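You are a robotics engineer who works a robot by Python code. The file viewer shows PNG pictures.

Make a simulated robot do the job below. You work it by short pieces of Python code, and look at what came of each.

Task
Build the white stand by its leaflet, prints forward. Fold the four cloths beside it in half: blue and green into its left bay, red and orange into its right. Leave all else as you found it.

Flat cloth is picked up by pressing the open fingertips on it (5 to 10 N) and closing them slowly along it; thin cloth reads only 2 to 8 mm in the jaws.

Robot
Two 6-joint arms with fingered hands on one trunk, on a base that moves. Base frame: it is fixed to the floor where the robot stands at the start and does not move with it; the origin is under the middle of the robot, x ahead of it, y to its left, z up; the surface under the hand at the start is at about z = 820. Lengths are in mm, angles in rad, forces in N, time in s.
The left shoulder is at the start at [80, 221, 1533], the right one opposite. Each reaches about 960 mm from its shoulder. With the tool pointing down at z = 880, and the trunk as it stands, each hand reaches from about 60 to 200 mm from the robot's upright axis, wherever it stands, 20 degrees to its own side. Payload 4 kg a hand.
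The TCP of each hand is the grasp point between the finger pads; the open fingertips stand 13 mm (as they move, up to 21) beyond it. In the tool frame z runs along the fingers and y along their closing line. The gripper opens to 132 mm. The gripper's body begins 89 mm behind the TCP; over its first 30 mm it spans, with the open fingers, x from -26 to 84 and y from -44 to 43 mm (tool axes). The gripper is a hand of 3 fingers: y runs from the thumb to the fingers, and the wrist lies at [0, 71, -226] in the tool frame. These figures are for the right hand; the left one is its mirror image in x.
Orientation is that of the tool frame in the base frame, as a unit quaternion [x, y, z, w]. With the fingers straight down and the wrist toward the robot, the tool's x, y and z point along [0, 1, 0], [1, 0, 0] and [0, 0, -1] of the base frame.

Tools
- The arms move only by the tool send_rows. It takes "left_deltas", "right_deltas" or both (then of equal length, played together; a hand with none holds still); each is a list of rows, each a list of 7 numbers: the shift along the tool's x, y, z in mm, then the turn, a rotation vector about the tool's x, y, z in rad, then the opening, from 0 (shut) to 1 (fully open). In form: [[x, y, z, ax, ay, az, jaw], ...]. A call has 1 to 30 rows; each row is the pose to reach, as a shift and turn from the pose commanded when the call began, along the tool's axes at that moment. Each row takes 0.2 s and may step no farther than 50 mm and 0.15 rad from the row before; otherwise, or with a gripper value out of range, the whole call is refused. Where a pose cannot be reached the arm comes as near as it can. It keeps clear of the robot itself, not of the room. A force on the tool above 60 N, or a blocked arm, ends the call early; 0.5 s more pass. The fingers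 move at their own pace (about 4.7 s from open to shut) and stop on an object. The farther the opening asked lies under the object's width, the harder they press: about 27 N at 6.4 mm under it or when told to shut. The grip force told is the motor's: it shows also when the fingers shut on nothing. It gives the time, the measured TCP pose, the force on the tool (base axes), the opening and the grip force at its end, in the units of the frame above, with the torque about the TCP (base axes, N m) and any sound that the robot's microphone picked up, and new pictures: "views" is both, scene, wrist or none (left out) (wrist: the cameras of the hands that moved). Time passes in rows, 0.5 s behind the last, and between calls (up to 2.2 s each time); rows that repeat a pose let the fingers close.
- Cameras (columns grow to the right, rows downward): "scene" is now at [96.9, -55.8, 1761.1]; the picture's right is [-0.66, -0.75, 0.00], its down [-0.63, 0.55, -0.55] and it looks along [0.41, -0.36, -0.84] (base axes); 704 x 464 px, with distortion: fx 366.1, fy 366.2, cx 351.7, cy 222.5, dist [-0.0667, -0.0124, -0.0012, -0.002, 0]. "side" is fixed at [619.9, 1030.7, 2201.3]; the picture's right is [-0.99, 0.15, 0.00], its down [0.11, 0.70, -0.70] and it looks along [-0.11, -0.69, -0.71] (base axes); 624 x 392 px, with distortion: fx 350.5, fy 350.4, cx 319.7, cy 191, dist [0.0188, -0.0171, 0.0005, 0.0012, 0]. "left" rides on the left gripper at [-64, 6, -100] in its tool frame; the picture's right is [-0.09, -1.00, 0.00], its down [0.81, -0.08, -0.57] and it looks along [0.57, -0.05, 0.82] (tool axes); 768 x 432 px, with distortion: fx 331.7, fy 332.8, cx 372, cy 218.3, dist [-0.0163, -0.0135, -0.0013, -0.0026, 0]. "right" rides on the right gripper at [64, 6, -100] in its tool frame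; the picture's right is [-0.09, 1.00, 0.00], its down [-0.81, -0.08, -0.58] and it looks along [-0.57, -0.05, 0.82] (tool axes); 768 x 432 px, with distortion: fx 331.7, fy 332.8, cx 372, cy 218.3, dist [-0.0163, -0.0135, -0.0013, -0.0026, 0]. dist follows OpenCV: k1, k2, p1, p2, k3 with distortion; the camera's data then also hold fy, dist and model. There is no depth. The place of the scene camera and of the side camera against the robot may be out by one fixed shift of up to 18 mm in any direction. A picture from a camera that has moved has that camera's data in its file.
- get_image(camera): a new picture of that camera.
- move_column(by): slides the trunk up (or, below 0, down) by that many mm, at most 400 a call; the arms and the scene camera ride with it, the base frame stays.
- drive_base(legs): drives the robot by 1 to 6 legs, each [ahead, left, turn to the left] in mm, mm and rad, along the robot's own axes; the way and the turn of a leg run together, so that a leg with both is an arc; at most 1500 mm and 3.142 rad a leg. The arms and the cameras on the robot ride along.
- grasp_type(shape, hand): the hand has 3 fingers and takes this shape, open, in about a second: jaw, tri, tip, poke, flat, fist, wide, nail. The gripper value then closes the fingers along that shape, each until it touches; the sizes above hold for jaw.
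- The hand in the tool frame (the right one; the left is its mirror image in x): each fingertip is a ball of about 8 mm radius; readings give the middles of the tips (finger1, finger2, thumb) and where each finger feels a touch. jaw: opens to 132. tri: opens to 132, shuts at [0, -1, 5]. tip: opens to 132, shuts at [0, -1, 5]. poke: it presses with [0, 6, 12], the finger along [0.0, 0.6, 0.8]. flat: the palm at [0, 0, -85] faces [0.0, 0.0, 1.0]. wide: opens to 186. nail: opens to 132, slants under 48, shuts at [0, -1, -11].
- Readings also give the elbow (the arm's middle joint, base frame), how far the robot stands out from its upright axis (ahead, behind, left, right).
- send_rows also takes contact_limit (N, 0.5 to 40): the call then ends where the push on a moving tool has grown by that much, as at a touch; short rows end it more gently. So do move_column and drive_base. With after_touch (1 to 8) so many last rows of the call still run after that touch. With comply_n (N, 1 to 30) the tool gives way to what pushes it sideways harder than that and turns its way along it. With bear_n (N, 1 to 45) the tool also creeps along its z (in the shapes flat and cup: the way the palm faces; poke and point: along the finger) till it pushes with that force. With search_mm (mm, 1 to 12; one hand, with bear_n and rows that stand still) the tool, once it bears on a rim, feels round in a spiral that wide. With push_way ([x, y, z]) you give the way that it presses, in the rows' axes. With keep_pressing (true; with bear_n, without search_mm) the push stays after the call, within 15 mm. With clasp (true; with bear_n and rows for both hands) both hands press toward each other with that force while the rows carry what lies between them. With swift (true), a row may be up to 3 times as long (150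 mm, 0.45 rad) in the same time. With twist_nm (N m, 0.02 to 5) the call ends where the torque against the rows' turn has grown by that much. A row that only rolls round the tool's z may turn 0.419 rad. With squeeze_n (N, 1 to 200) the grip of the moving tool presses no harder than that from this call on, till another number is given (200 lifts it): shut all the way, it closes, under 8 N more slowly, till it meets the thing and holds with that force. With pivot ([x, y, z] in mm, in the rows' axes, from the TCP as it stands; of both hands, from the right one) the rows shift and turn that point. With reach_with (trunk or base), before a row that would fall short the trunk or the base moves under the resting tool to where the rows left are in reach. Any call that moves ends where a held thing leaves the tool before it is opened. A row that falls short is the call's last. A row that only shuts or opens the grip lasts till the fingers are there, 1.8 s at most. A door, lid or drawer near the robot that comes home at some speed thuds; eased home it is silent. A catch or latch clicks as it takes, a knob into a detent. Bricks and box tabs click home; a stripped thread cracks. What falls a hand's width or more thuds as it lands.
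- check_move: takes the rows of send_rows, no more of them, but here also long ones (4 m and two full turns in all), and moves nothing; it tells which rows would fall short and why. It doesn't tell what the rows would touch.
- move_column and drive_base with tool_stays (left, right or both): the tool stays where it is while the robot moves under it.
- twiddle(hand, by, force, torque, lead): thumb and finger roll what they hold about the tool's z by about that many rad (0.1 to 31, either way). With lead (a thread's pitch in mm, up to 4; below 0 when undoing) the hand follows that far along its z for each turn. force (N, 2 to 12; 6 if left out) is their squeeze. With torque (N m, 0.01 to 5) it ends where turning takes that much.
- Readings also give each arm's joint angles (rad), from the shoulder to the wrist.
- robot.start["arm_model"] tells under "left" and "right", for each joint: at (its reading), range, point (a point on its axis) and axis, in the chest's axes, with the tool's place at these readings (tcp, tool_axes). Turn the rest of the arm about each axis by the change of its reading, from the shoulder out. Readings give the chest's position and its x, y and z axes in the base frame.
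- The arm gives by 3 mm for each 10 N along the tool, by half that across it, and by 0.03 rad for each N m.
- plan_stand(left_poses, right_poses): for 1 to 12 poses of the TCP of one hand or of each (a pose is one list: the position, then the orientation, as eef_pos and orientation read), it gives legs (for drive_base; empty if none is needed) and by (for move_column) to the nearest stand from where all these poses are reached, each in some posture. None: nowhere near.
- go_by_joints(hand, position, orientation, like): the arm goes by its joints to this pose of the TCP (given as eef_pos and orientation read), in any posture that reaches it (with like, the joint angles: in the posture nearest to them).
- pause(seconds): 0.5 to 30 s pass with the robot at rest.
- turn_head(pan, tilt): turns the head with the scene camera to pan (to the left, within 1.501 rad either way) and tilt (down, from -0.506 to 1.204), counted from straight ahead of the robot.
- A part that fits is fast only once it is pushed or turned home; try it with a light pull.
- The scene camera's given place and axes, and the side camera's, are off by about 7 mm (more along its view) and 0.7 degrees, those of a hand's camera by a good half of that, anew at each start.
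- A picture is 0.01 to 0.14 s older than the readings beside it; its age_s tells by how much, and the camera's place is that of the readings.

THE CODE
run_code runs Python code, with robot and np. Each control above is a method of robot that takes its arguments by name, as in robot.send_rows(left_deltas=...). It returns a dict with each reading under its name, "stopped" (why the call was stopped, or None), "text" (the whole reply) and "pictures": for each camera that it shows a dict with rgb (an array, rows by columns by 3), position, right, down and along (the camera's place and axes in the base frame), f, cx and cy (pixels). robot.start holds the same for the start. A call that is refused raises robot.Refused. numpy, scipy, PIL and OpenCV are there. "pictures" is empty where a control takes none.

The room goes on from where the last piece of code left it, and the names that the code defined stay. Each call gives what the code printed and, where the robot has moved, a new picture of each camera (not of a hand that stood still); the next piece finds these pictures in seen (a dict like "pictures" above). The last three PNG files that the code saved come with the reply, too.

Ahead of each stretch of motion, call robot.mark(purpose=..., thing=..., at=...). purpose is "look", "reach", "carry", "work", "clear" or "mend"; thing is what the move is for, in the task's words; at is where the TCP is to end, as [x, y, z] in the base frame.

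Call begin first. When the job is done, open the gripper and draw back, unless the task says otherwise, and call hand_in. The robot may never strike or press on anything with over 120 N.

Request:
begin()

```text
The code runs in /workdir/runs/start0.
clock: 0.0
left_eef_pos: [441.9, 592.8, 942.2]
left_orientation: [0.707, 0.707, -0.001, -0.001]
left_ft_force: [0.0, 0.0, 0.0]
left_ft_torque: [0.0, 0.0, 0.0]
left_gripper_width: 132.0
left_grip_force: 0.1
left_shape: jaw
left_fingertips: [[-12.0, 73.9, 4.6], [11.2, 74.5, 5.5], [0.3, -74.3, 4.1]]
left_joint angles: [0.712, 0.56, 0.0, 0.927, -0.48, -2.005, -0.801]
left_elbow: [255.0, 372.0, 1235.0]
right_eef_pos: [214.9, -623.3, 942.9]
right_orientation: [0.706, 0.708, 0.0, 0.0]
right_ft_force: [0.0, 0.0, 0.0]
right_ft_torque: [0.0, 0.0, 0.0]
right_gripper_width: 132.0
right_grip_force: 0.1
right_shape: jaw
right_fingertips: [[11.8, 74.5, 4.8], [-11.3, 74.3, 4.2], [0.5, -74.9, 4.1]]
right_joint angles: [1.103, 0.187, 0.0, 1.489, -0.663, -1.946, -1.269]
right_elbow: [128.0, -315.9, 1171.0]
trunk travel left (down, up): [-785.0, 55.0]
robot x, y, heading: [-0.8, -1.1, -0.003]
stands out: [580.0, 290.0, 650.0, 670.0]
chest position: [2.9, 0.1, 1532.6]
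chest axes: [[1.0, 0.0, -0.0019], [0.0, 1.0, -0.0001], [0.0019, 0.0001, 1.0]]
head pan, tilt: [-0.723, 0.991]
at 0 s; pictures: scene, right, left, side
```

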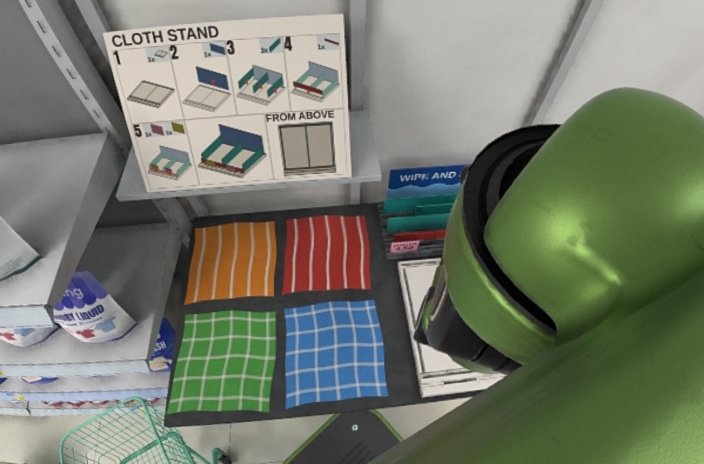

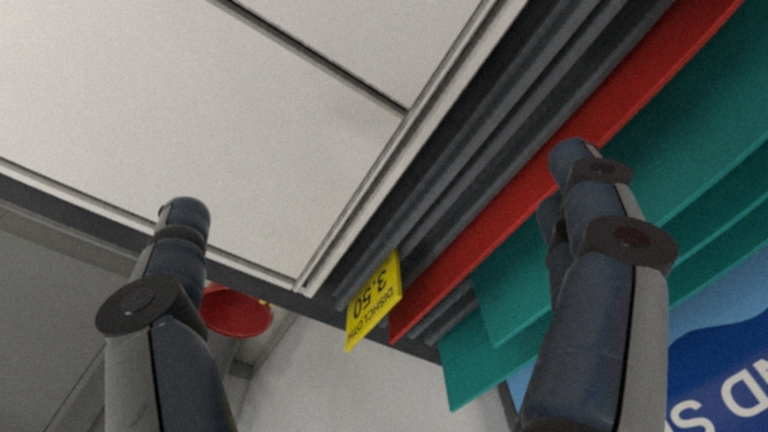

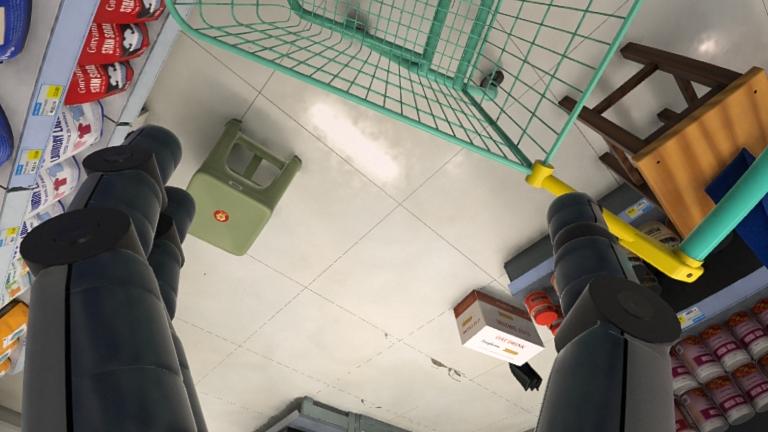

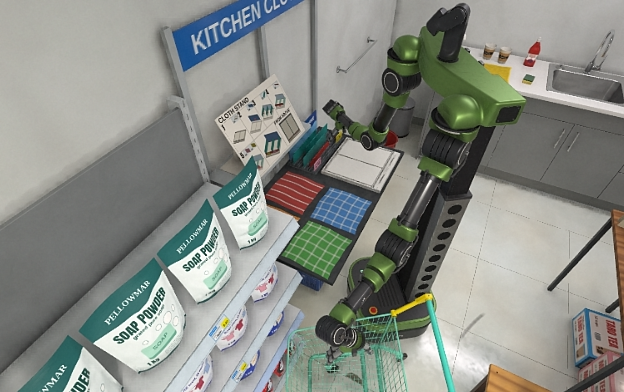

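```python
import numpy as np, cv2, os
from PIL import Image
print(os.getcwd())
st=robot.start
print([k for k in st.keys()])
print(st['arm_model'])
for k,v in st['pictures'].items():
    print(k,{a:(b if a!='rgb' else b.shape) for a,b in v.items()})
def sv(name,rgb,box=None,s=3):
    im=Image.fromarray(rgb)
    if box: im=im.crop(box)
    im=im.resize((int(im.width*s),int(im.height*s)),Image.LANCZOS)
    im.save(name)
P=st['pictures']
sv('a.png',P['scene']['rgb'],(95,5,365,200),5)
sv('b.png',P['side']['rgb'],(200,60,440,300),5)
sv('c.png',P['scene']['rgb'],(360,140,540,410),4)
```

```text
/workdir/runs/start0
['stopped', 'text', 'clock', 'left_eef_pos', 'left_orientation', 'left_ft_force', 'left_ft_torque', 'left_gripper_width', 'left_grip_force', 'left_shape', 'left_fingertips', 'left_joint angles', 'left_elbow', 'right_eef_pos', 'right_orientation', 'right_ft_force', 'right_ft_torque', 'right_gripper_width', 'right_grip_force', 'right_shape', 'right_fingertips', 'right_joint angles', 'right_elbow', 'trunk travel left (down, up)', 'robot x, y, heading', 'stands out', 'chest position', 'chest axes', 'head pan, tilt', 'pictures', 'arm_model']
{'left': {'at': [0.71244, 0.56025, 0.0, 0.92712, -0.48066, -2.00486, -0.80058], 'range': [[-1.8675, 1.8675], [-1.15192, 2.16421], [0.0, 0.0], [0.03491, 2.56563], [-2.86234, 2.86234], [-2.00713, 2.00713], [-3.00197, 3.00197]], 'point': [[76.9, 220.7, 103.9], [77.1, 220.7, 0.3], [122.5, 259.8, -94.9], [252.8, 372.0, -296.9], [333.0, 441.2, -343.7], [508.4, 592.7, -362.7], [463.6, 592.7, -416.5]], 'axis': [[-0.0019, -0.0001, 1.0], [0.6536, -0.7568, 0.0012], [0.0, 0.0, 0.0], [0.6536, -0.7568, 0.0012], [-0.7543, -0.6514, 0.082], [0.5512, -0.6962, -0.4598], [0.6407, 0.0002, 0.7678]], 'slides': [False, False, False, False, False, False, False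], 'tcp': [438.3, 592.7, -588.5], 'tool_axes': [[-0.0003, 1.0, -0.0001], [1.0, 0.0003, 0.0027], [0.0027, -0.0001, -1.0]]}, 'right': {'at': [1.1027, 0.1864, 0.0, 1.48842, -0.66375, -1.94622, -1.26938], 'range': [[-1.8675, 1.8675], [-1.15192, 2.16421], [0.0, 0.0], [0.03491, 2.56563], [-2.86234, 2.86234], [-2.00713, 2.00713], [-3.00197, 3.00197]], 'point': [[76.9, -220.9, 103.9], [77.1, -220.9, 0.3], [86.7, -239.5, -110.3], [125.9, -316.2, -361.1], [176.9, -416.9, -387.4], [281.2, -623.3, -363.0], [236.4, -623.4, -416.8]], 'axis': [[0.0019, 0.0001, -1.0], [-0.8924, -0.4512, -0.0017], [0.0, 0.0, 0.0], [-0.8924, -0.4512, -0.0017], [0.4486, -0.8876, 0.1047], [-0.733, -0.2983, 0.6114], [-0.6403, -0.001, -0.7681]], 'slides': [False, False, False, False, False, False, False], 'tcp': [211.2, -623.4, -588.9], 'tool_axes': [[-0.0019, 1.0, 0.0002], [1.0, 0.0019, 0.0033], [0.0033, 0.0002, -1.0]]}}
scene {'position': array([  96.9,  -55.8, 1761.1]), 'right': array([-0.661 , -0.7504,  0.0013]), 'down': array([-0.6287,  0.5529, -0.5468]), 'along': array([ 0.4095, -0.3623, -0.8373]), 'f': 366.1, 'cx': 351.7, 'cy': 222.5, 'fy': 366.2, 'dist': array([-0.0667, -0.0124, -0.0012, -0.002 ,  0.    ]), 'model': 'radial', 'age_s': 0.089, 'rgb': (464, 704, 3)}
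right {'position': array([ 220.3, -558.3, 1042.6]), 'right': array([ 9.96e-01, -8.95e-02,  5.00e-04]), 'down': array([-0.0736, -0.815 ,  0.5748]), 'along': array([-0.051 , -0.5725, -0.8183]), 'f': 331.7, 'cx': 372.0, 'cy': 218.3, 'fy': 332.8, 'dist': array([-0.0163, -0.0135, -0.0013, -0.0026,  0.    ]), 'model': 'radial', 'age_s': 0.094, 'rgb': (432, 768, 3)}
left {'position': array([ 448. ,  528.2, 1042.2]), 'right': array([-0.9956, -0.0944, -0.    ]), 'down': array([-0.0772,  0.8142,  0.5753]), 'along': array([-0.0542,  0.5728, -0.8179]), 'f': 331.7, 'cx': 372.0, 'cy': 218.3, 'fy': 332.8, 'dist': array([-0.0163, -0.0135, -0.0013, -0.0026,  0.    ]), 'model': 'radial', 'age_s': 0.08, 'rgb': (432, 768, 3)}
side {'position': array([ 619.9, 1030.7, 2201.3]), 'right': array([-0.9881,  0.1537,  0.    ]), 'down': array([ 0.1093,  0.7026, -0.7031]), 'along': array([-0.1081, -0.6948, -0.7111]), 'f': 350.5, 'cx': 319.7, 'cy': 191.0, 'fy': 350.4, 'dist': array([ 0.0188, -0.0171,  0.0005,  0.0012,  0.    ]), 'model': 'radial', 'age_s': 0.084, 'rgb': (392, 624, 3)}
at 0 s; pictures: a.png, b.png, c.png
```

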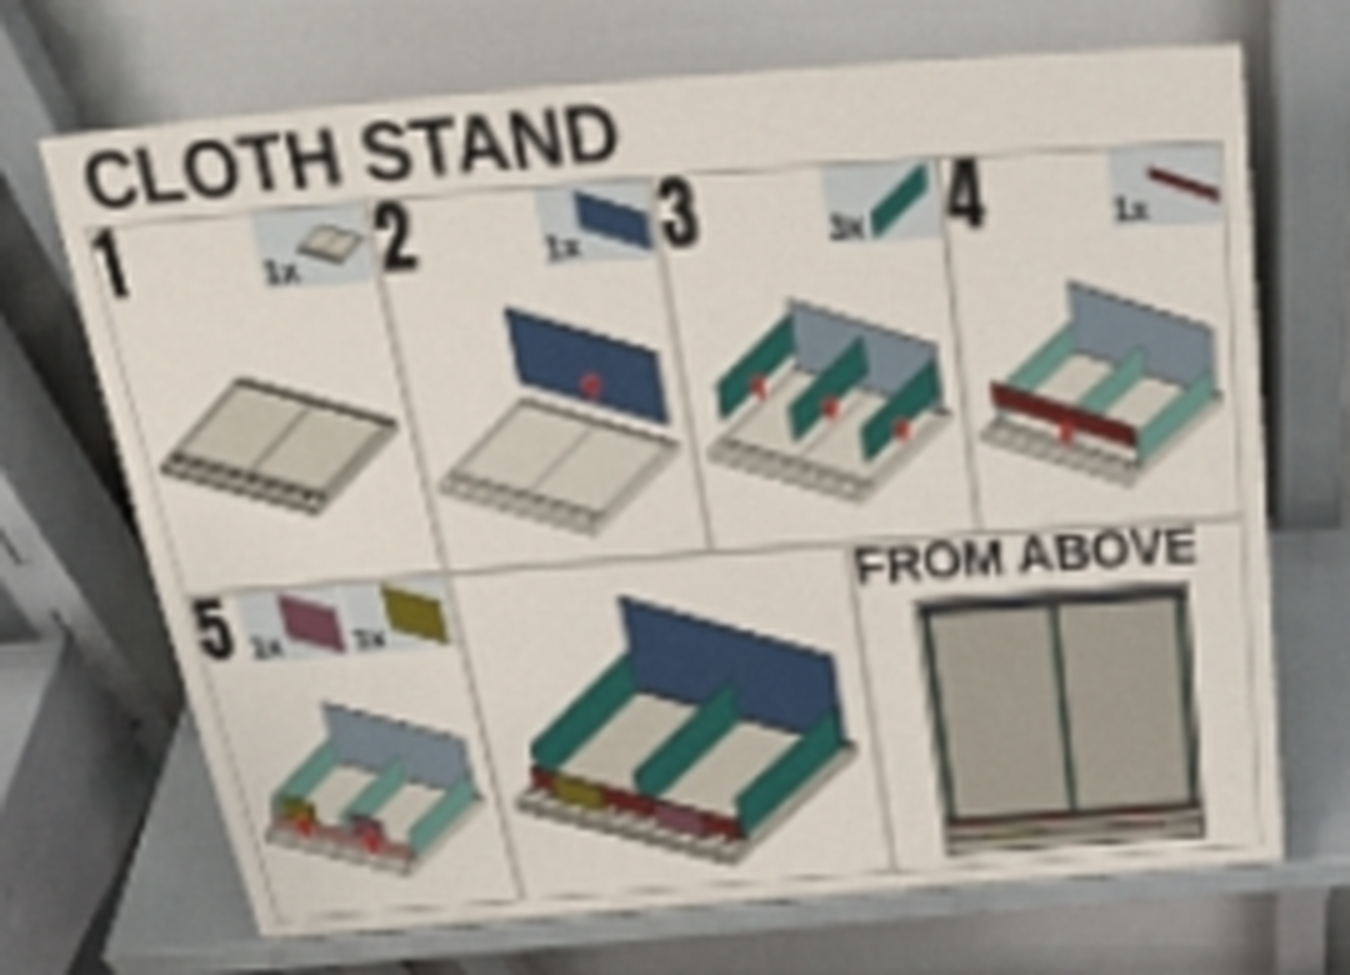

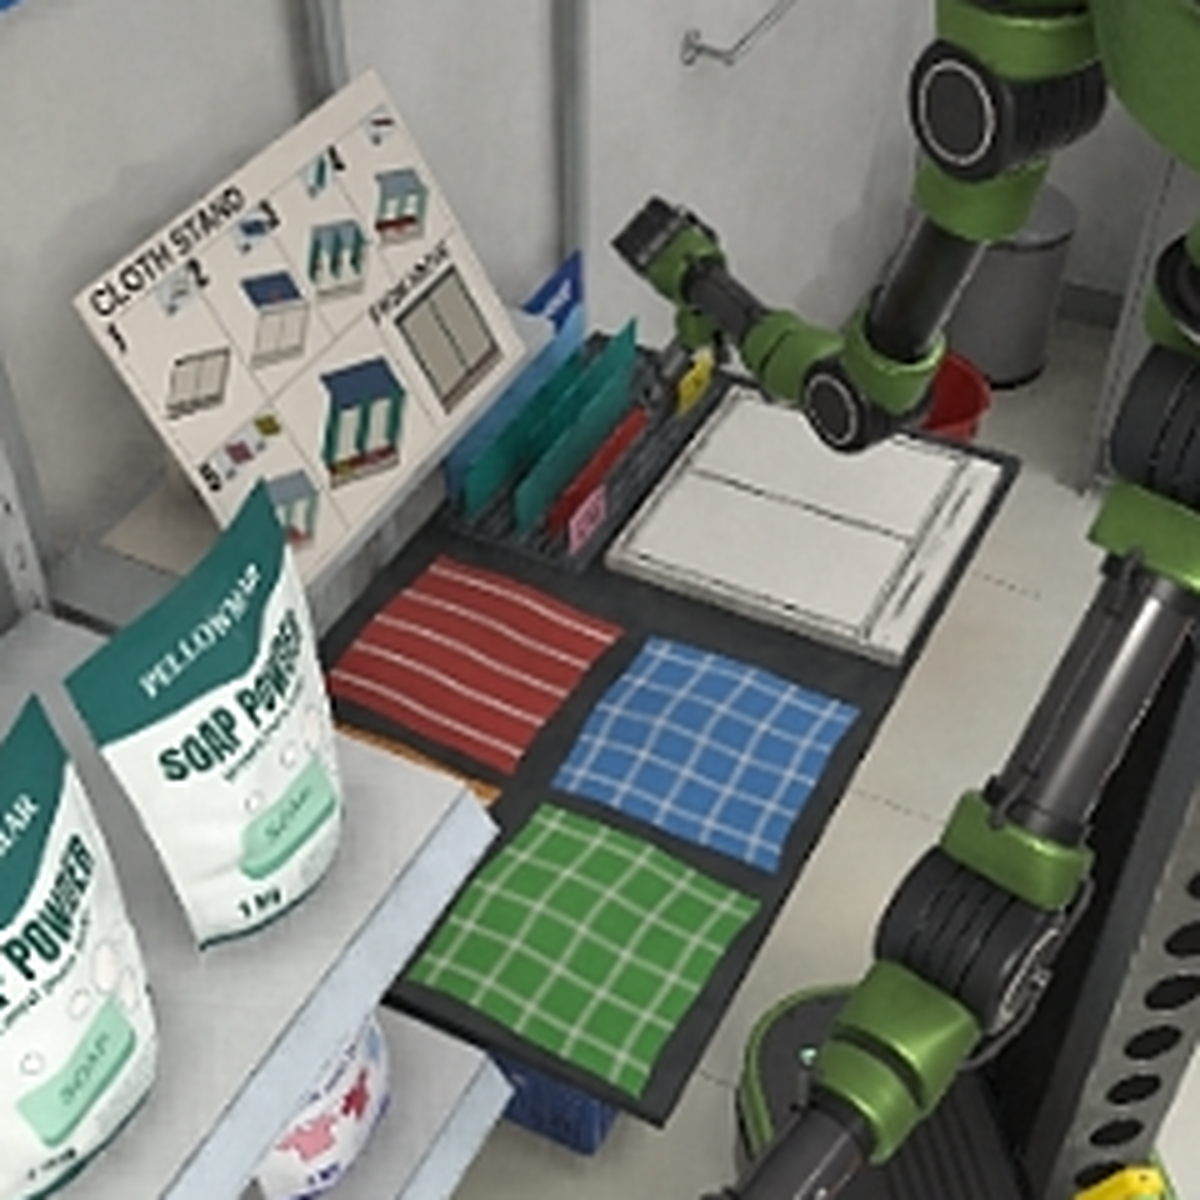

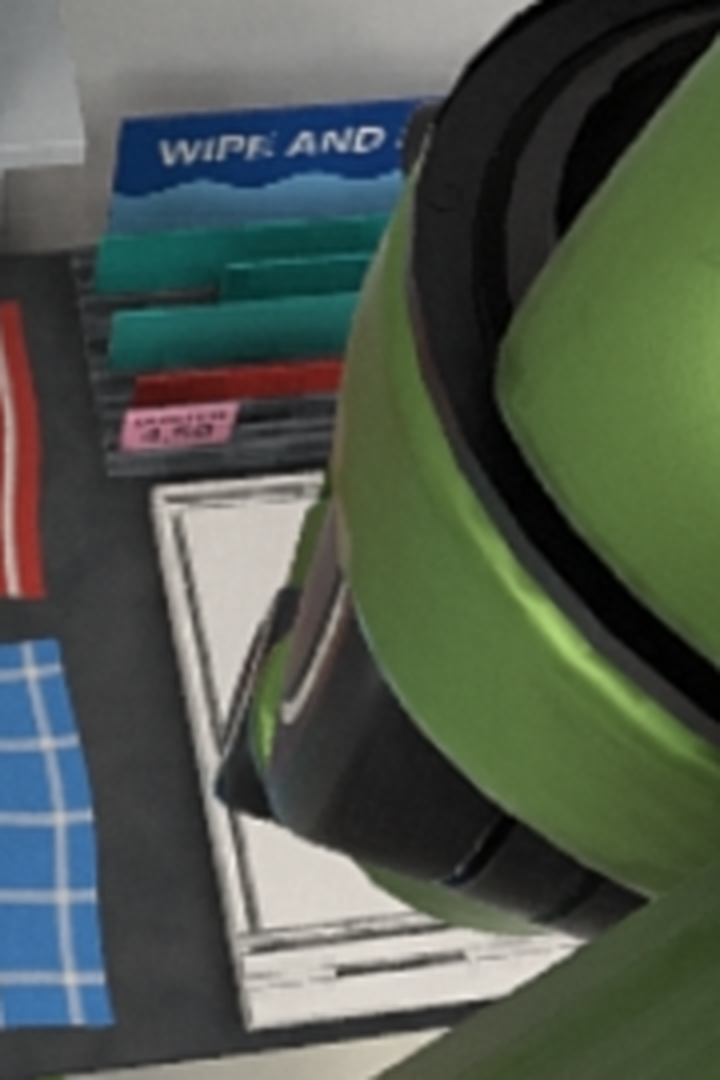

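```python
from scipy.spatial.transform import Rotation as Rot
np.set_printoptions(precision=2,suppress=True,linewidth=160)
def camK(c):
    K=np.array([[c['f'],0,c['cx']],[0,c.get('fy',c['f']),c['cy']],[0,0,1.]]); return K,np.array(c.get('dist',np.zeros(5)),float)
def camR(c):
    R=np.stack([c['right'],c['down'],c['along']],1).astype(float)
    u,s,vt=np.linalg.svd(R); return u@vt
def ray(c,uv):
    K,D=camK(c); uv=np.array(uv,float).reshape(-1,1,2)
    n=cv2.undistortPointsIter(uv,K,D,None,None,(cv2.TERM_CRITERIA_COUNT|cv2.TERM_CRITERIA_EPS,50,1e-9)).reshape(-1,2)
    d=np.c_[n,np.ones(len(n))]@camR(c).T
    return d/np.linalg.norm(d,axis=1,keepdims=True)
def bp(c,uv,z):
    d=ray(c,uv); p=np.array(c['position'],float); t=(z-p[2])/d[:,2]
    return p+d*t[:,None]
def proj(c,X):
    X=np.array(X,float).reshape(-1,3); K,D=camK(c)
    q=(X-np.array(c['position']))@camR(c)
    z=np.where(q[:,2]>1e-3,q[:,2],np.nan)
    x=q[:,0]/z;y=q[:,1]/z;r2=x*x+y*y
    k=1+D[0]*r2+D[1]*r2*r2+D[4]*r2**3
    xd=x*k+2*D[2]*x*y+D[3]*(r2+2*x*x); yd=y*k+D[2]*(r2+2*y*y)+2*D[3]*x*y
    o=np.c_[K[0,0]*xd+K[0,2],K[1,1]*yd+K[1,2]]
    o[r2>3.0]=np.nan
    return o
def tri(obs):
    A=np.zeros((3,3));b=np.zeros(3);L=[]
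    for c,uv in obs:
        d=ray(c,uv)[0];p=np.array(c['position'],float);M=np.eye(3)-np.outer(d,d);A+=M;b+=M@p;L.append((M,p))
    X=np.linalg.solve(A,b); return X,[float(np.linalg.norm(M@(X-p))) for M,p in L]
c=P['scene']; s=P['side']
# table corners & cloth corners
pts={'tabFL':((165,426),(333,285)),'green FL':((168,413),(328,280)),'green FR':((269,412),(352,240.5)),'green BR':((276,310),(309,221)),
'blue FL':((286,408),(355,234.5)),'blue FR':((388,396),(372,202.5)),'blue BR':((374,300),(330,187.5)),'blue BL':((284,308),(310,217)),
'red FR':((371,289),(325,186)),'red BR':((365,215),(287.5,171)),'red FL':((283,293),(302,214.5)),'baseFL':((421.5,397),(380,192)),'baseBL':((398,262),(321.5,171))}
for k,(a,b) in pts.items():
    X,e=tri([(c,a),(s,b)]); print(k,X,np.round(e,1),bp(c,a,820)[0],bp(s,b,820)[0])
```

```text
tabFL [433.63 245.61 787.17] [4.3 4.3] [418.49 237.2  820.  ] [441.49 261.53 820.  ]
green FL [452.35 222.75 795.98] [4.5 4.5] [439.46 217.68 820.  ] [458.91 234.01 820.  ]
green FR [297.2   29.98 801.6 ] [6.6 6.6] [287.55  31.24 820.  ] [306.92  39.5  820.  ]
green BR [ 492.92 -130.15  797.96] [3. 3.] [ 481.15 -126.86  820.  ] [ 497.11 -114.3   820.  ]
blue FL [276.07  -5.23 801.39] [4.4 4.4] [268.68  -4.21 820.  ] [284.33   6.05 820.  ]
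blue FR [ 134.64 -207.86  797.23] [4.3 4.3] [ 130.   -202.25  820.  ] [ 146.13 -190.11  820.  ]
blue BR [ 340.04 -353.15  798.59] [6.3 6.3] [ 329.28 -342.77  820.  ] [ 348.74 -337.3   820.  ]
blue BL [ 483.12 -150.69  802.67] [5. 5.] [ 471.64 -146.31  820.  ] [ 488.46 -140.05  820.  ]
red FR [ 367.61 -367.61  801.38] [5. 5.] [ 358.08 -358.45  820.  ] [ 374.42 -353.42  820.  ]
red BR [ 566.82 -527.87  798.69] [6.3 6.3] [ 550.81 -512.52  820.  ] [ 571.46 -511.33  820.  ]
red FL [ 521.87 -174.91  801.02] [5.6 5.6] [ 508.34 -169.46  820.  ] [ 527.26 -163.31  820.  ]
baseFL [  77.62 -262.59  815.51] [3.3 3.3] [  74.79 -260.06  820.  ] [  82.21 -260.13  820.  ]
baseBL [ 371.24 -476.56  819.73] [4.3 4.3] [ 367.47 -473.35  820.  ] [ 374.1 -480.6  820. ]
at 0 s; pictures: none, as the robot has not moved
```

```python
TH=-0.62
def Rz(a): return np.array([[np.cos(a),-np.sin(a),0],[np.sin(a),np.cos(a),0],[0,0,1.]])
def T2B(p): return np.array(p,float)@Rz(TH).T
def B2T(p): return np.array(p,float)@Rz(TH)
def topview(c,z,u0,u1,v0,v1,s=1.0,grid=50,name=None):
    # image: up = +u (forward), left = +v
    H=int((u1-u0)*s);W=int((v1-v0)*s)
    uu=u1-(np.arange(H)+.5)/s; vv=v1-(np.arange(W)+.5)/s
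    U,V=np.meshgrid(uu,vv,indexing='ij')
    X=T2B(np.c_[U.ravel(),V.ravel(),np.full(U.size,z)])
    m=np.nan_to_num(proj(c,X),nan=-10).reshape(H,W,2).astype(np.float32)
    im=cv2.remap(c['rgb'],m[...,0],m[...,1],cv2.INTER_CUBIC)
    im=np.ascontiguousarray(im)
    if grid:
        for u in np.arange(np.ceil(u0/grid)*grid,u1,grid):
            y=int((u1-u)*s); cv2.line(im,(0,y),(12,y),(255,255,0),1); cv2.putText(im,str(int(u)),(14,y+4),0,0.4,(255,255,0),1)
            for v in np.arange(np.ceil(v0/grid)*grid,v1,grid):
                x=int((v1-v)*s); cv2.drawMarker(im,(x,y),(255,0,255),cv2.MARKER_CROSS,5,1)
        for v in np.arange(np.ceil(v0/grid)*grid,v1,grid):
            x=int((v1-v)*s); cv2.line(im,(x,0),(x,10),(255,255,0),1); cv2.putText(im,str(int(v)),(x-14,22),0,0.4,(255,255,0),1)
    if name: Image.fromarray(im).save(name)
    return im
topview(P['scene'],800,100,950,-700,600,1.1,name='a.png')
topview(P['side'],815,100,950,-700,600,1.1,name='b.png')
topview(P['right'],820,250,850,-700,-150,2,name='c.png')
print(B2T(st['left_eef_pos']),B2T(st['right_eef_pos']))
```

```text
[ 15.22 739.23 942.2 ] [ 537.06 -382.43  942.9 ]
at 0 s; pictures: a.png, b.png, c.png
```

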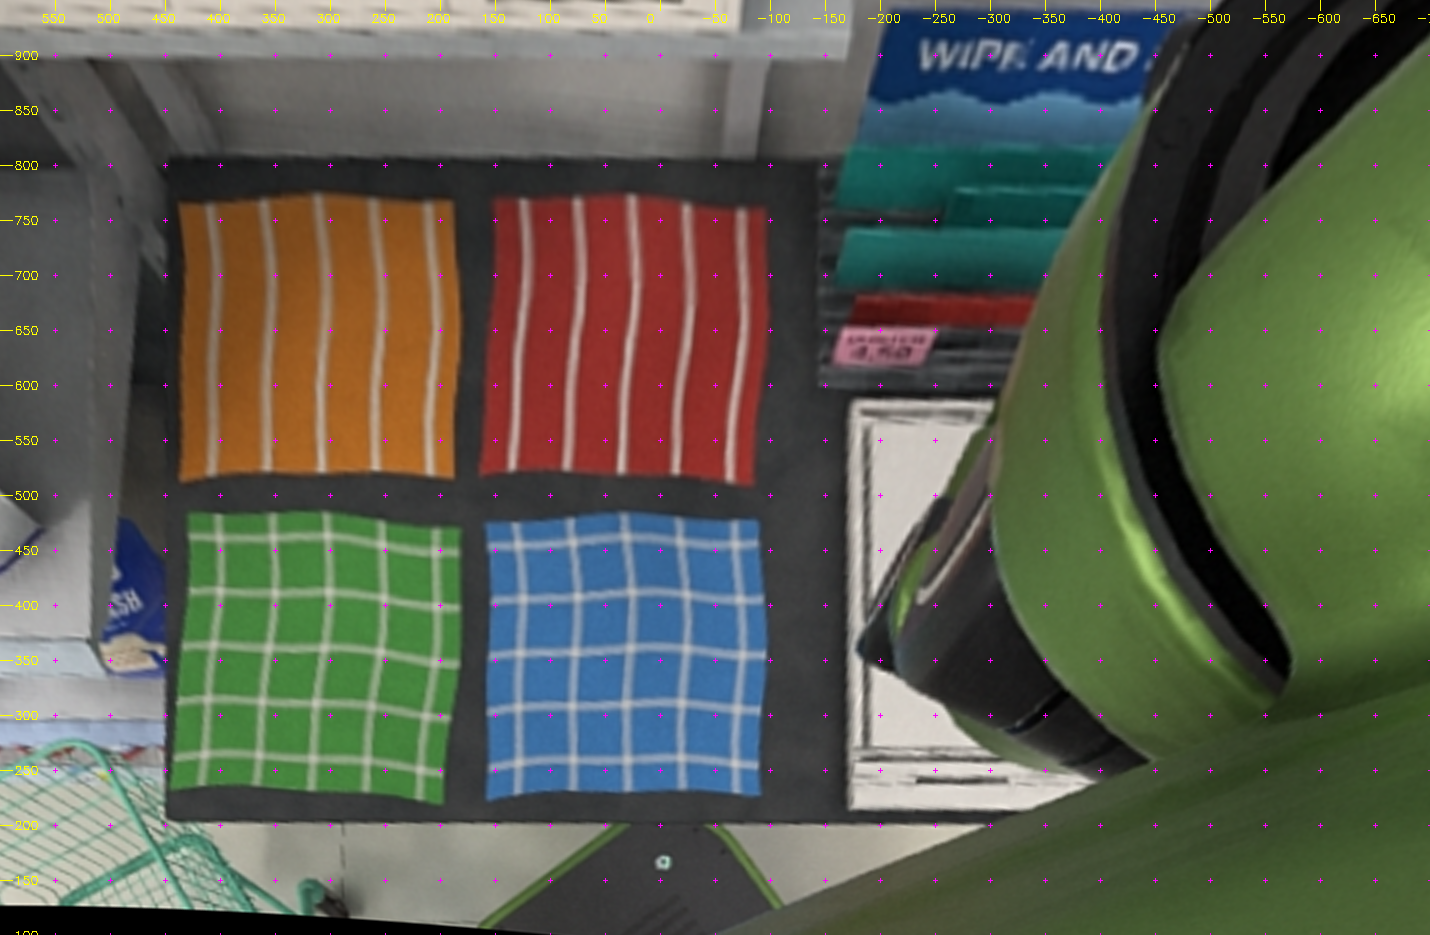

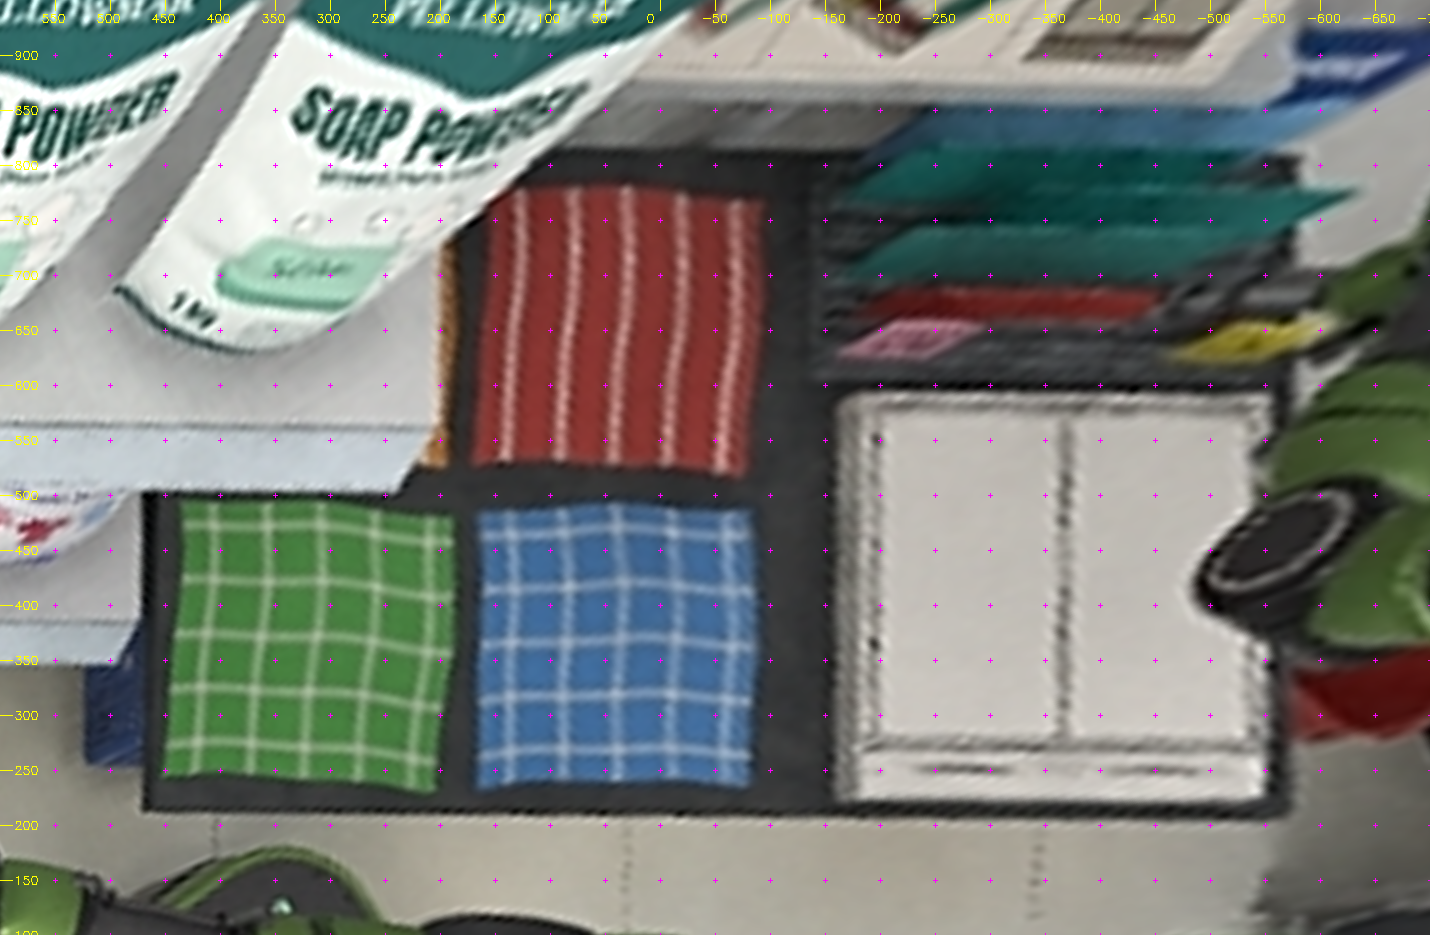

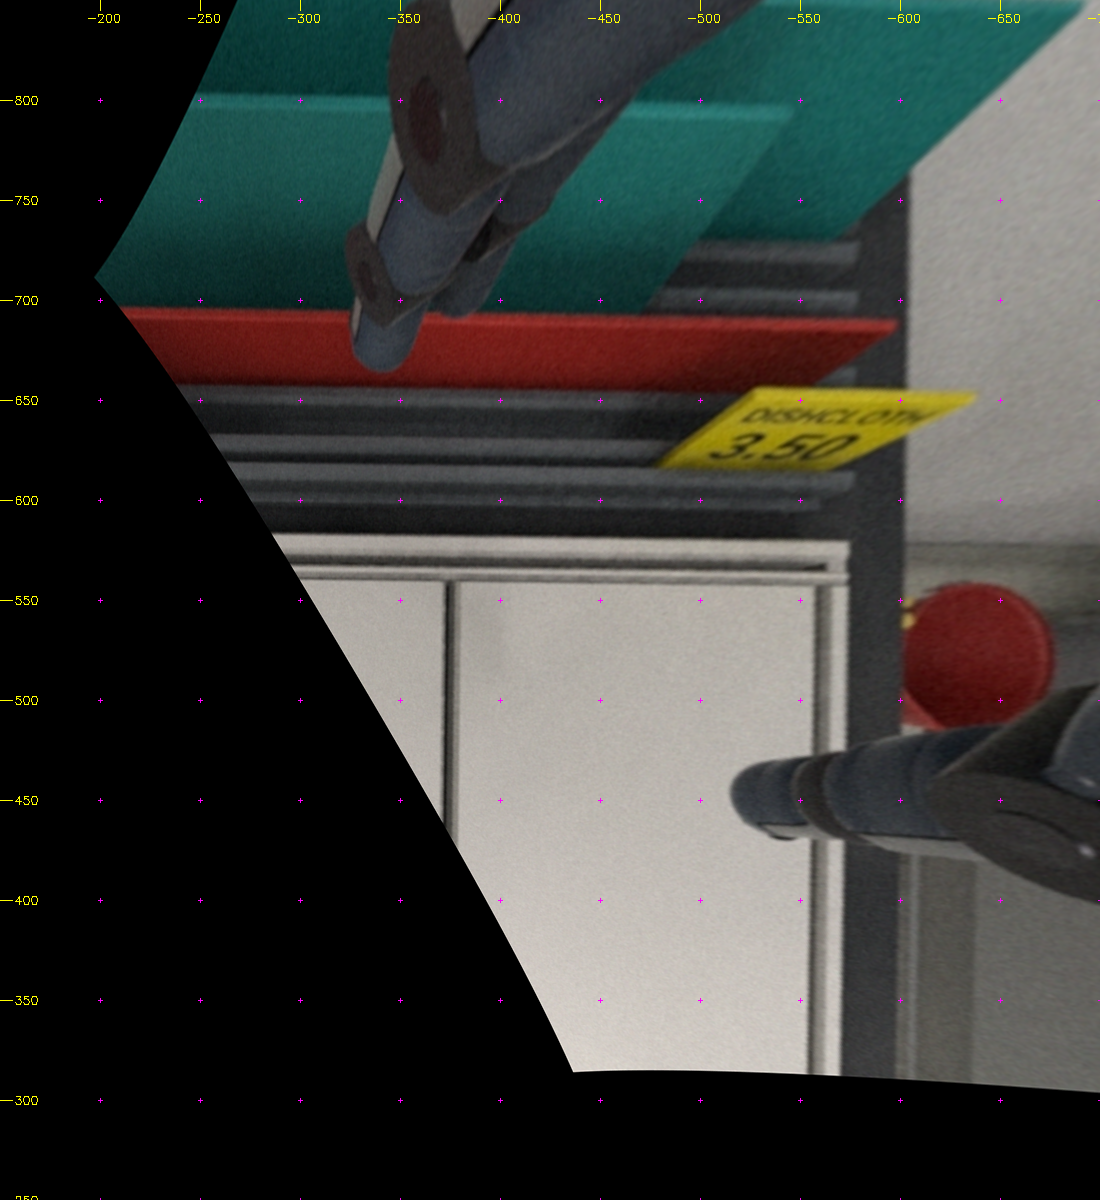

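```python
def zoom(c,box,s,name,step=20):
    rgb=c['rgb'] if isinstance(c,dict) else c
    x0,y0,x1,y1=box
    M=np.array([[s,0,-(x0)*s],[0,s,-(y0)*s]],float)
    im=cv2.warpAffine(rgb,M,(int((x1-x0)*s),int((y1-y0)*s)),flags=cv2.INTER_CUBIC)
    if step:
        for x in range(int(np.ceil(x0/step)*step),int(x1),step):
            X=int((x-x0)*s); cv2.line(im,(X,0),(X,8),(255,255,0),1); cv2.putText(im,str(x),(X-12,20),0,0.4,(255,255,0),1)
            for y in range(int(np.ceil(y0/step)*step),int(y1),step):
                cv2.drawMarker(im,(X,int((y-y0)*s)),(255,0,255),cv2.MARKER_CROSS,5,1)
        for y in range(int(np.ceil(y0/step)*step),int(y1),step):
            Y=int((y-y0)*s); cv2.line(im,(0,Y),(8,Y),(255,255,0),1); cv2.putText(im,str(y),(10,Y+4),0,0.4,(255,255,0),1)
    if name: Image.fromarray(im).save(name)
    return im
zoom(P['scene'],(0,0,480,464),2.6,'a.png')
zoom(P['side'],(190,60,500,392),3.8,'b.png')
```

```text
at 0 s; pictures: a.png, b.png
```

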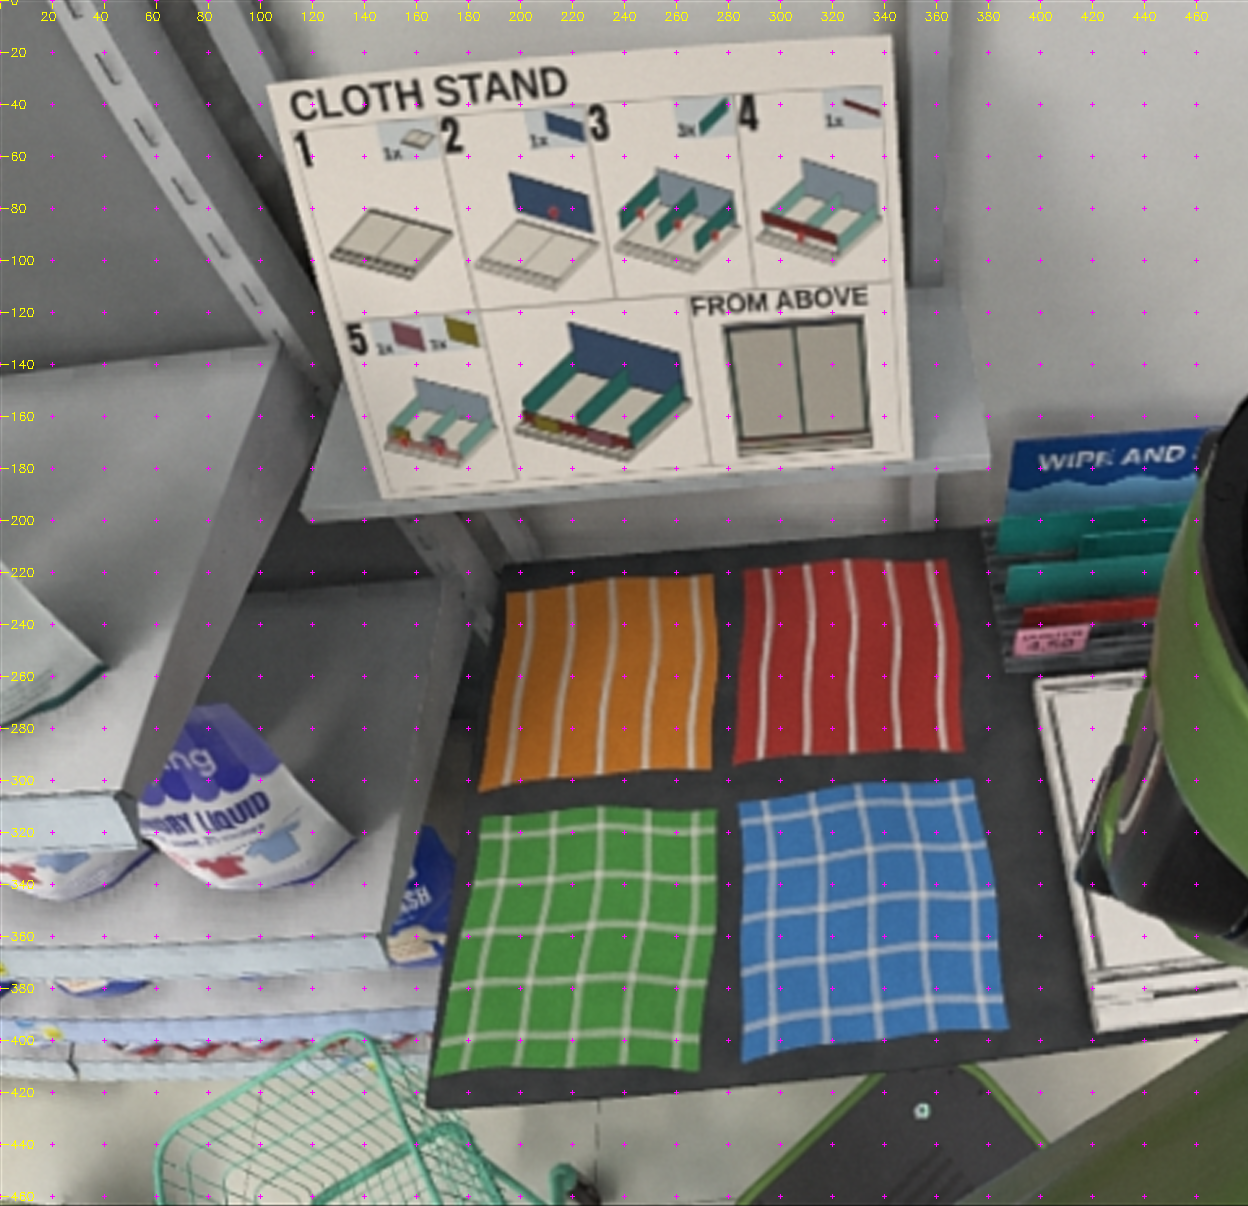

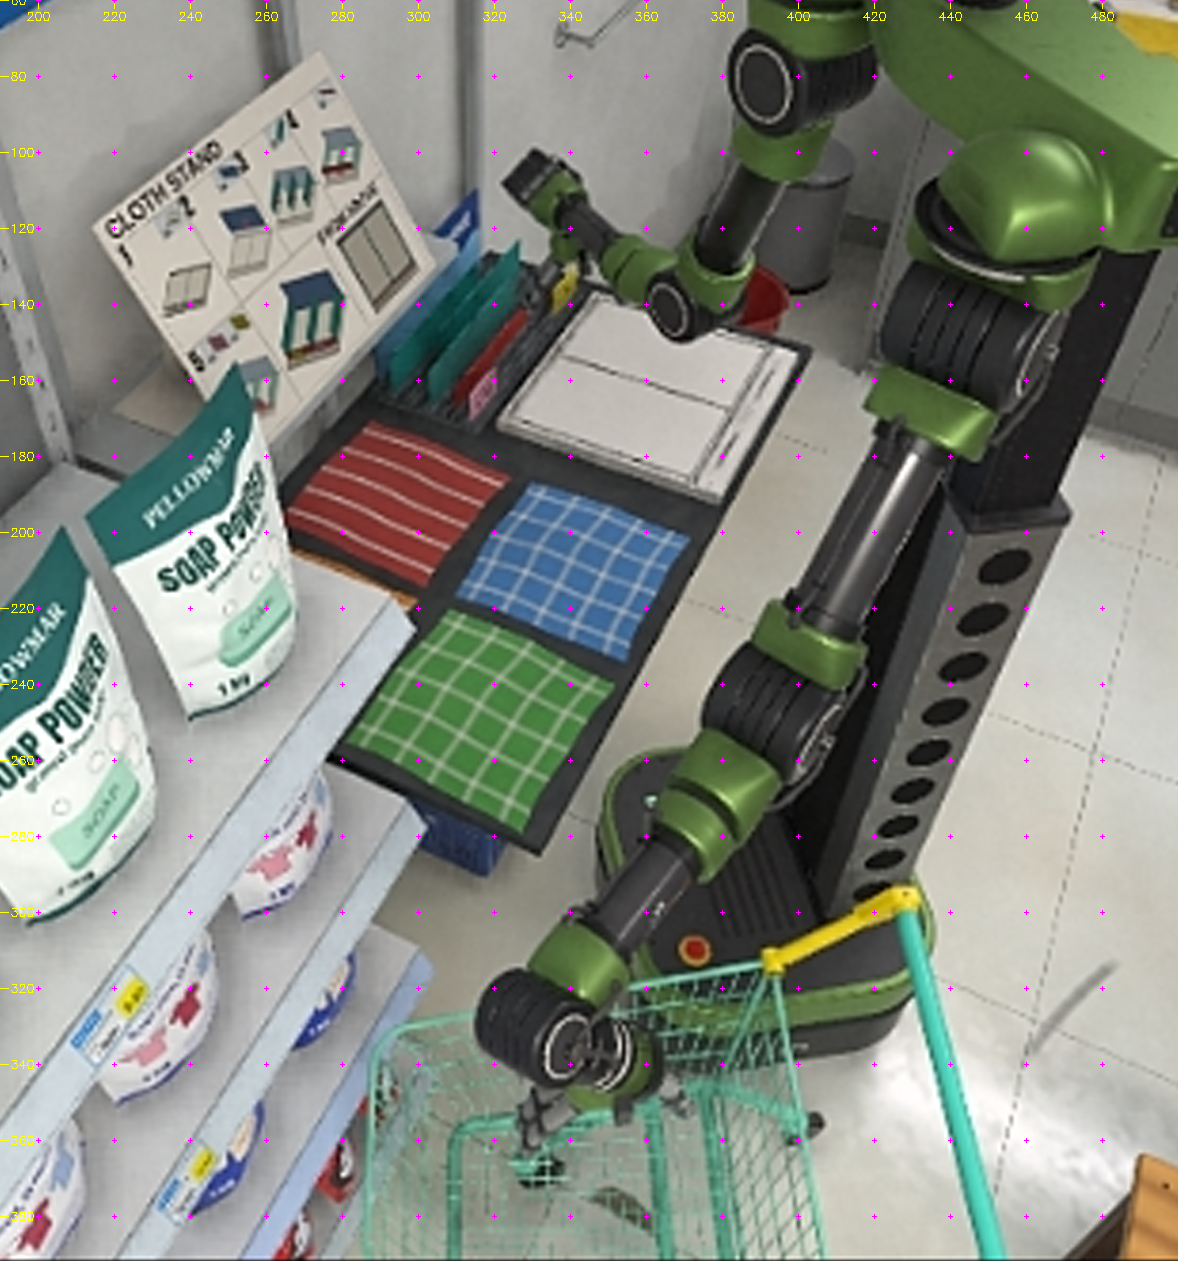

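```python
pts={'leaf TL':((103,33),(214,119)),'leaf TR':((342.5,14),(274,73.5)),'leaf BR':((350.5,176),(304.5,130)),
'shelf FR':((380,174),(311,127)),'topshelf corner':((46,304),(293,215)),'topshelf back':((107,132),(207,181)),'shelf2 corner':((146,359),(297,270)),
'cart corner':((137,398),(293,330))}
for k,(a,b) in pts.items():
    X,e=tri([(c,a),(s,b)]); print(k,B2T(X),np.round(e,1))
print('shelf FL',B2T(bp(c,(116,196),1080)))
print('base logo',B2T(tri([(c,(354.5,427)),(s,(361.5,270.5))])[0]))
for p in [(348,275),(352,262),(365,256),(436,305),(432,320),(420,330),(355,305),(365,318)]:
    print(p,bp(s,p,230)[0],B2T(bp(s,p,230)[0]))

AM=st['arm_model']
JI=[0,1,3,4,5,6]
def rotm(ax,a):
    x,y,z=ax;K=np.array([[0,-z,y],[z,0,-x],[-y,x,0]]);return np.eye(3)+np.sin(a)*K+(1-np.cos(a))*K@K
class Arm:
    def __init__(s,side):
        m=AM[side];s.q0=np.array(m['at'])[JI];s.rng=np.array(m['range'])[JI]
        s.pt=np.array(m['point'])[JI];s.ax=np.array(m['axis'])[JI];s.ax/=np.linalg.norm(s.ax,axis=1,keepdims=True)
        s.tcp=np.array(m['tcp']);R=np.array(m['tool_axes']).T;u,_,vt=np.linalg.svd(R);s.R=u@vt
    def fk(s,q):
        R=np.eye(3);t=np.zeros(3);ps=[];axs=[]
        for i in range(6):
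            ps.append(R@s.pt[i]+t);axs.append(R@s.ax[i])
            Ri=rotm(s.ax[i],q[i]-s.q0[i]);ti=s.pt[i]-Ri@s.pt[i]
            t=R@ti+t;R=R@Ri
        return R@s.tcp+t,R@s.R,np.array(ps),np.array(axs)
    def ik(s,p,R,q,n=60,lim=True):
        q=np.array(q,float)
        for it in range(n):
            pp,RR,ps,axs=s.fk(q)
            e=np.r_[(p-pp)/300,Rot.from_matrix(R@RR.T).as_rotvec()]
            if np.linalg.norm(e)<1e-4:break
            J=np.vstack([np.cross(axs,pp-ps).T/300,axs.T])
            dq=J.T@np.linalg.solve(J@J.T+1e-4*np.eye(6),e)
            m=np.abs(dq).max()
            if m>.4:dq*=.4/m
            q=q+dq
            if lim:q=np.clip(q,s.rng[:,0],s.rng[:,1])
        return q,np.linalg.norm(e)
    def margin(s,q): return np.minimum(q-s.rng[:,0],s.rng[:,1]-q)
ARM={h:Arm(h) for h in ('left','right')}
for h in ARM:
    p,R,ps,axs=ARM[h].fk(ARM[h].q0); print(h,p+st['chest position'],(ps[4]-p)@R,axs[5]@R,(ps[5]-p)@R)
```

```text
leaf TL [ 760.71  377.03 1445.24] [8.7 8.7]
leaf TR [ 758.77  -41.36 1441.5 ] [5.8 5.8]
leaf BR [ 607.    -38.38 1184.43] [5.8 5.8]
shelf FR [ 609.49 -101.1  1169.18] [1.7 1.7]
topshelf corner [ 364.75  488.82 1218.44] [8.5 8.5]
topshelf back [ 766.51  489.42 1218.02] [7.6 7.6]
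shelf2 corner [364.1  492.18 852.45] [9.1 9.1]
cart corner [316.96 640.04 588.78] [8.2 8.2]
shelf FL [[ 685.93  519.5  1080.  ]]
base logo [205.66  -9.97 246.43]
(348, 275) [ 257.83 -122.11  230.  ] [280.79  50.43 230.  ]
(352, 262) [ 211.36 -213.21  230.  ] [295.9  -50.72 230.  ]
(365, 256) [ 115.4  -245.86  230.  ] [ 236.77 -133.05  230.  ]
(436, 305) [-217.72  156.1   230.  ] [-267.89    0.54  230.  ]
(432, 320) [-159.34  240.3   230.  ] [-269.31  102.99  230.  ]
(420, 330) [-70.27 285.65 230.  ] [-223.17  191.66  230.  ]
(355, 305) [259.42  83.34 230.  ] [162.71 218.55 230.  ]
(365, 318) [220.07 170.43 230.  ] [ 80.09 266.58 230.  ]
left [441.2 592.8 944.1] [  -0.04   70.71 -225.61] [-0.    0.64 -0.77] [  -0.02   25.76 -171.93]
right [ 214.1 -623.3  943.7] [   0.01   70.75 -225.67] [ 0.   -0.64  0.77] [  -0.01   25.77 -172.02]
at 0 s; pictures: none, as the robot has not moved
```

```python
def Rdown(yaw):
    # tool y along heading yaw, z down
    y=np.array([np.cos(yaw),np.sin(yaw),0]);z=np.array([0,0,-1.]);return np.stack([np.cross(y,z),y,z],1)
def ik_all(h,p,R):
    # analytic-ish: spherical wrist; p,R in chest frame
    A=ARM[h];w=p+R@np.array([0,70.73,-225.64]);sh=A.pt[1]
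    d=w-sh;sg=1 if h=='left' else -1
    L1=np.linalg.norm(A.pt[2]-A.pt[1]);L2=np.linalg.norm(A.pt[4]-A.pt[2])
    D=np.linalg.norm(d)
    if D>L1+L2-0.5: return []
    out=[]
    for flip in (0,1):
        az=np.arctan2(d[1],d[0]);r=np.hypot(d[0],d[1])
        if flip: az=(az+2*np.pi)%(2*np.pi)-np.pi;r=-r
        q1=sg*az
        if abs(q1)>A.rng[0,1]:continue
        e=np.pi-np.arccos(np.clip((L1**2+L2**2-D**2)/(2*L1*L2),-1,1))
        a=np.arctan2(r,-d[2])-np.arctan2(L2*np.sin(e),L1+L2*np.cos(e))
        # offsets from the start pose
        v1=A.pt[2]-A.pt[1];v2=A.pt[4]-A.pt[2]
        a0=np.arctan2(np.hypot(*v1[:2]),-v1[2]);e0=np.arccos(v1@v2/L1/L2)
        q=np.array([q1,A.q0[1]+a-a0,A.q0[2]+e-e0,0,0,0.])
        for s5,s6 in ((0,-1.2),(2,-1.2),(-2,-1.2),(0,1.2),(2,1.2),(-2,1.2)):
            q[3:]=[s5,s6,0]
            qq,er=A.ik(p,R,q,n=40,lim=False)
            if er<1e-3:
                qq[3:]=(qq[3:]+np.pi)%(2*np.pi)-np.pi
                alt=qq.copy();alt[3]=(alt[3]+2*np.pi)%(2*np.pi)-np.pi;alt[4]*=-1;alt[5]=(alt[5]+2*np.pi)%(2*np.pi)-np.pi
                alt,er2=A.ik(p,R,alt,n=40,lim=False)
                out.append(qq)
                if er2<1e-3: out.append(alt)
                break
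    return out
import time;t0=time.time()
for dz in (-690,-590,-490):
    print('TCP below shoulder',dz)
    for r in (150,250,350,450,550,650):
        row=[]
        for yaw in range(-180,180,20):
            p=np.array([77+r,-221,dz]);S=[q for q in ik_all('right',p,Rdown(np.radians(yaw))) if q[4]<0]
            m=max([ARM['right'].margin(q).min() for q in S],default=None)
            row.append('  -- ' if m is None else '%5.2f'%m)
        print(r,' '.join(row))
print(time.time()-t0, list(range(-180,180,20)))
print('cart',B2T(tri([(P['left'],(695,272)),(s,(428,296))])[0]),B2T(tri([(P['left'],(535,175)),(s,(392,312))])[0]))
```

```text
TCP below shoulder -690
150 -0.14  0.43  0.48  0.53  0.46  0.27  0.13  0.02 -0.04 -0.07 -0.04  0.02  0.13  0.27  0.46  0.53  0.48  0.43
250 -0.14  0.58  0.71  0.74  0.50  0.29  0.12 -0.01 -0.09 -0.11 -0.09 -0.01  0.12  0.29  0.50  0.74  0.71  0.58
350 -0.14  0.48  0.94  0.76  0.53  0.33  0.16  0.03 -0.05 -0.08 -0.05  0.03  0.16  0.33  0.53  0.76  0.94  0.48
450 -0.14  0.45  0.91  0.81  0.60  0.41  0.27  0.16  0.11  0.09  0.11  0.16  0.27  0.41  0.60  0.81  0.91  0.45
550 -0.14  0.49  0.85  0.71 -0.11   --    --    --    --    --    --    --    --    --  -0.11  0.71  0.85  0.49
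650   --    --    --    --    --    --    --    --    --    --    --    --    --    --    --    --    --    -- 
TCP below shoulder -590
150 -0.14  0.30  0.32  0.34  0.25  0.05 -0.12 -0.24 -0.32 -0.35 -0.32 -0.24 -0.11  0.05  0.25  0.34  0.32  0.30
250 -0.14  0.42  0.44  0.48  0.28  0.06 -0.12 -0.27 -0.37 -0.41 -0.37 -0.27 -0.12  0.06  0.28  0.48  0.44  0.42
350 -0.14  0.36  0.64  0.53  0.31  0.09 -0.09 -0.25 -0.35 -0.39 -0.35 -0.25 -0.09  0.09  0.31  0.53  0.64  0.35
450 -0.14  0.33  0.73  0.58  0.36  0.16 -0.01 -0.15 -0.25 -0.28 -0.25 -0.15 -0.01  0.16  0.36  0.58  0.73  0.33
550 -0.14  0.34  0.75  0.68  0.48  0.31  0.17  0.09  0.08  0.10  0.08  0.09  0.17  0.31  0.48  0.68  0.75  0.34
650 -0.14  0.41  0.66  0.39   --    --    --    --    --    --    --    --    --    --    --   0.38  0.66  0.41
TCP below shoulder -490
150 -0.14  0.00  0.02  0.05  0.02 -0.19 -0.37 -0.52 -0.62 -0.65 -0.62 -0.52 -0.37 -0.19  0.02  0.05  0.02  0.00
250 -0.14  0.14  0.17  0.21  0.05 -0.17 -0.36 -0.53 -0.66 -0.70 -0.66 -0.53 -0.36 -0.16  0.05  0.21  0.17  0.14
350 -0.14  0.26  0.38  0.30  0.08 -0.12 -0.32 -0.49 -0.62 -0.67 -0.62 -0.49 -0.32 -0.12  0.09  0.30  0.38  0.26
450 -0.14  0.24  0.53  0.35  0.15 -0.05 -0.24 -0.40 -0.52 -0.56 -0.52 -0.40 -0.24 -0.05  0.15  0.35  0.53  0.24
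550 -0.14  0.25  0.61  0.45  0.26  0.08 -0.09 -0.23 -0.32 -0.35 -0.32 -0.23 -0.09  0.08  0.26  0.45  0.61  0.25
650 -0.14  0.29  0.69  0.63  0.47  0.38   --    --    --    --    --    --    --   0.38  0.47  0.63  0.69  0.29
0.7930922508239746 [-180, -160, -140, -120, -100, -80, -60, -40, -20, 0, 20, 40, 60, 80, 100, 120, 140, 160]
cart [-136.08  579.78 1003.83] [ -28.65  638.33 1006.73]
at 0 s; pictures: none, as the robot has not moved
```

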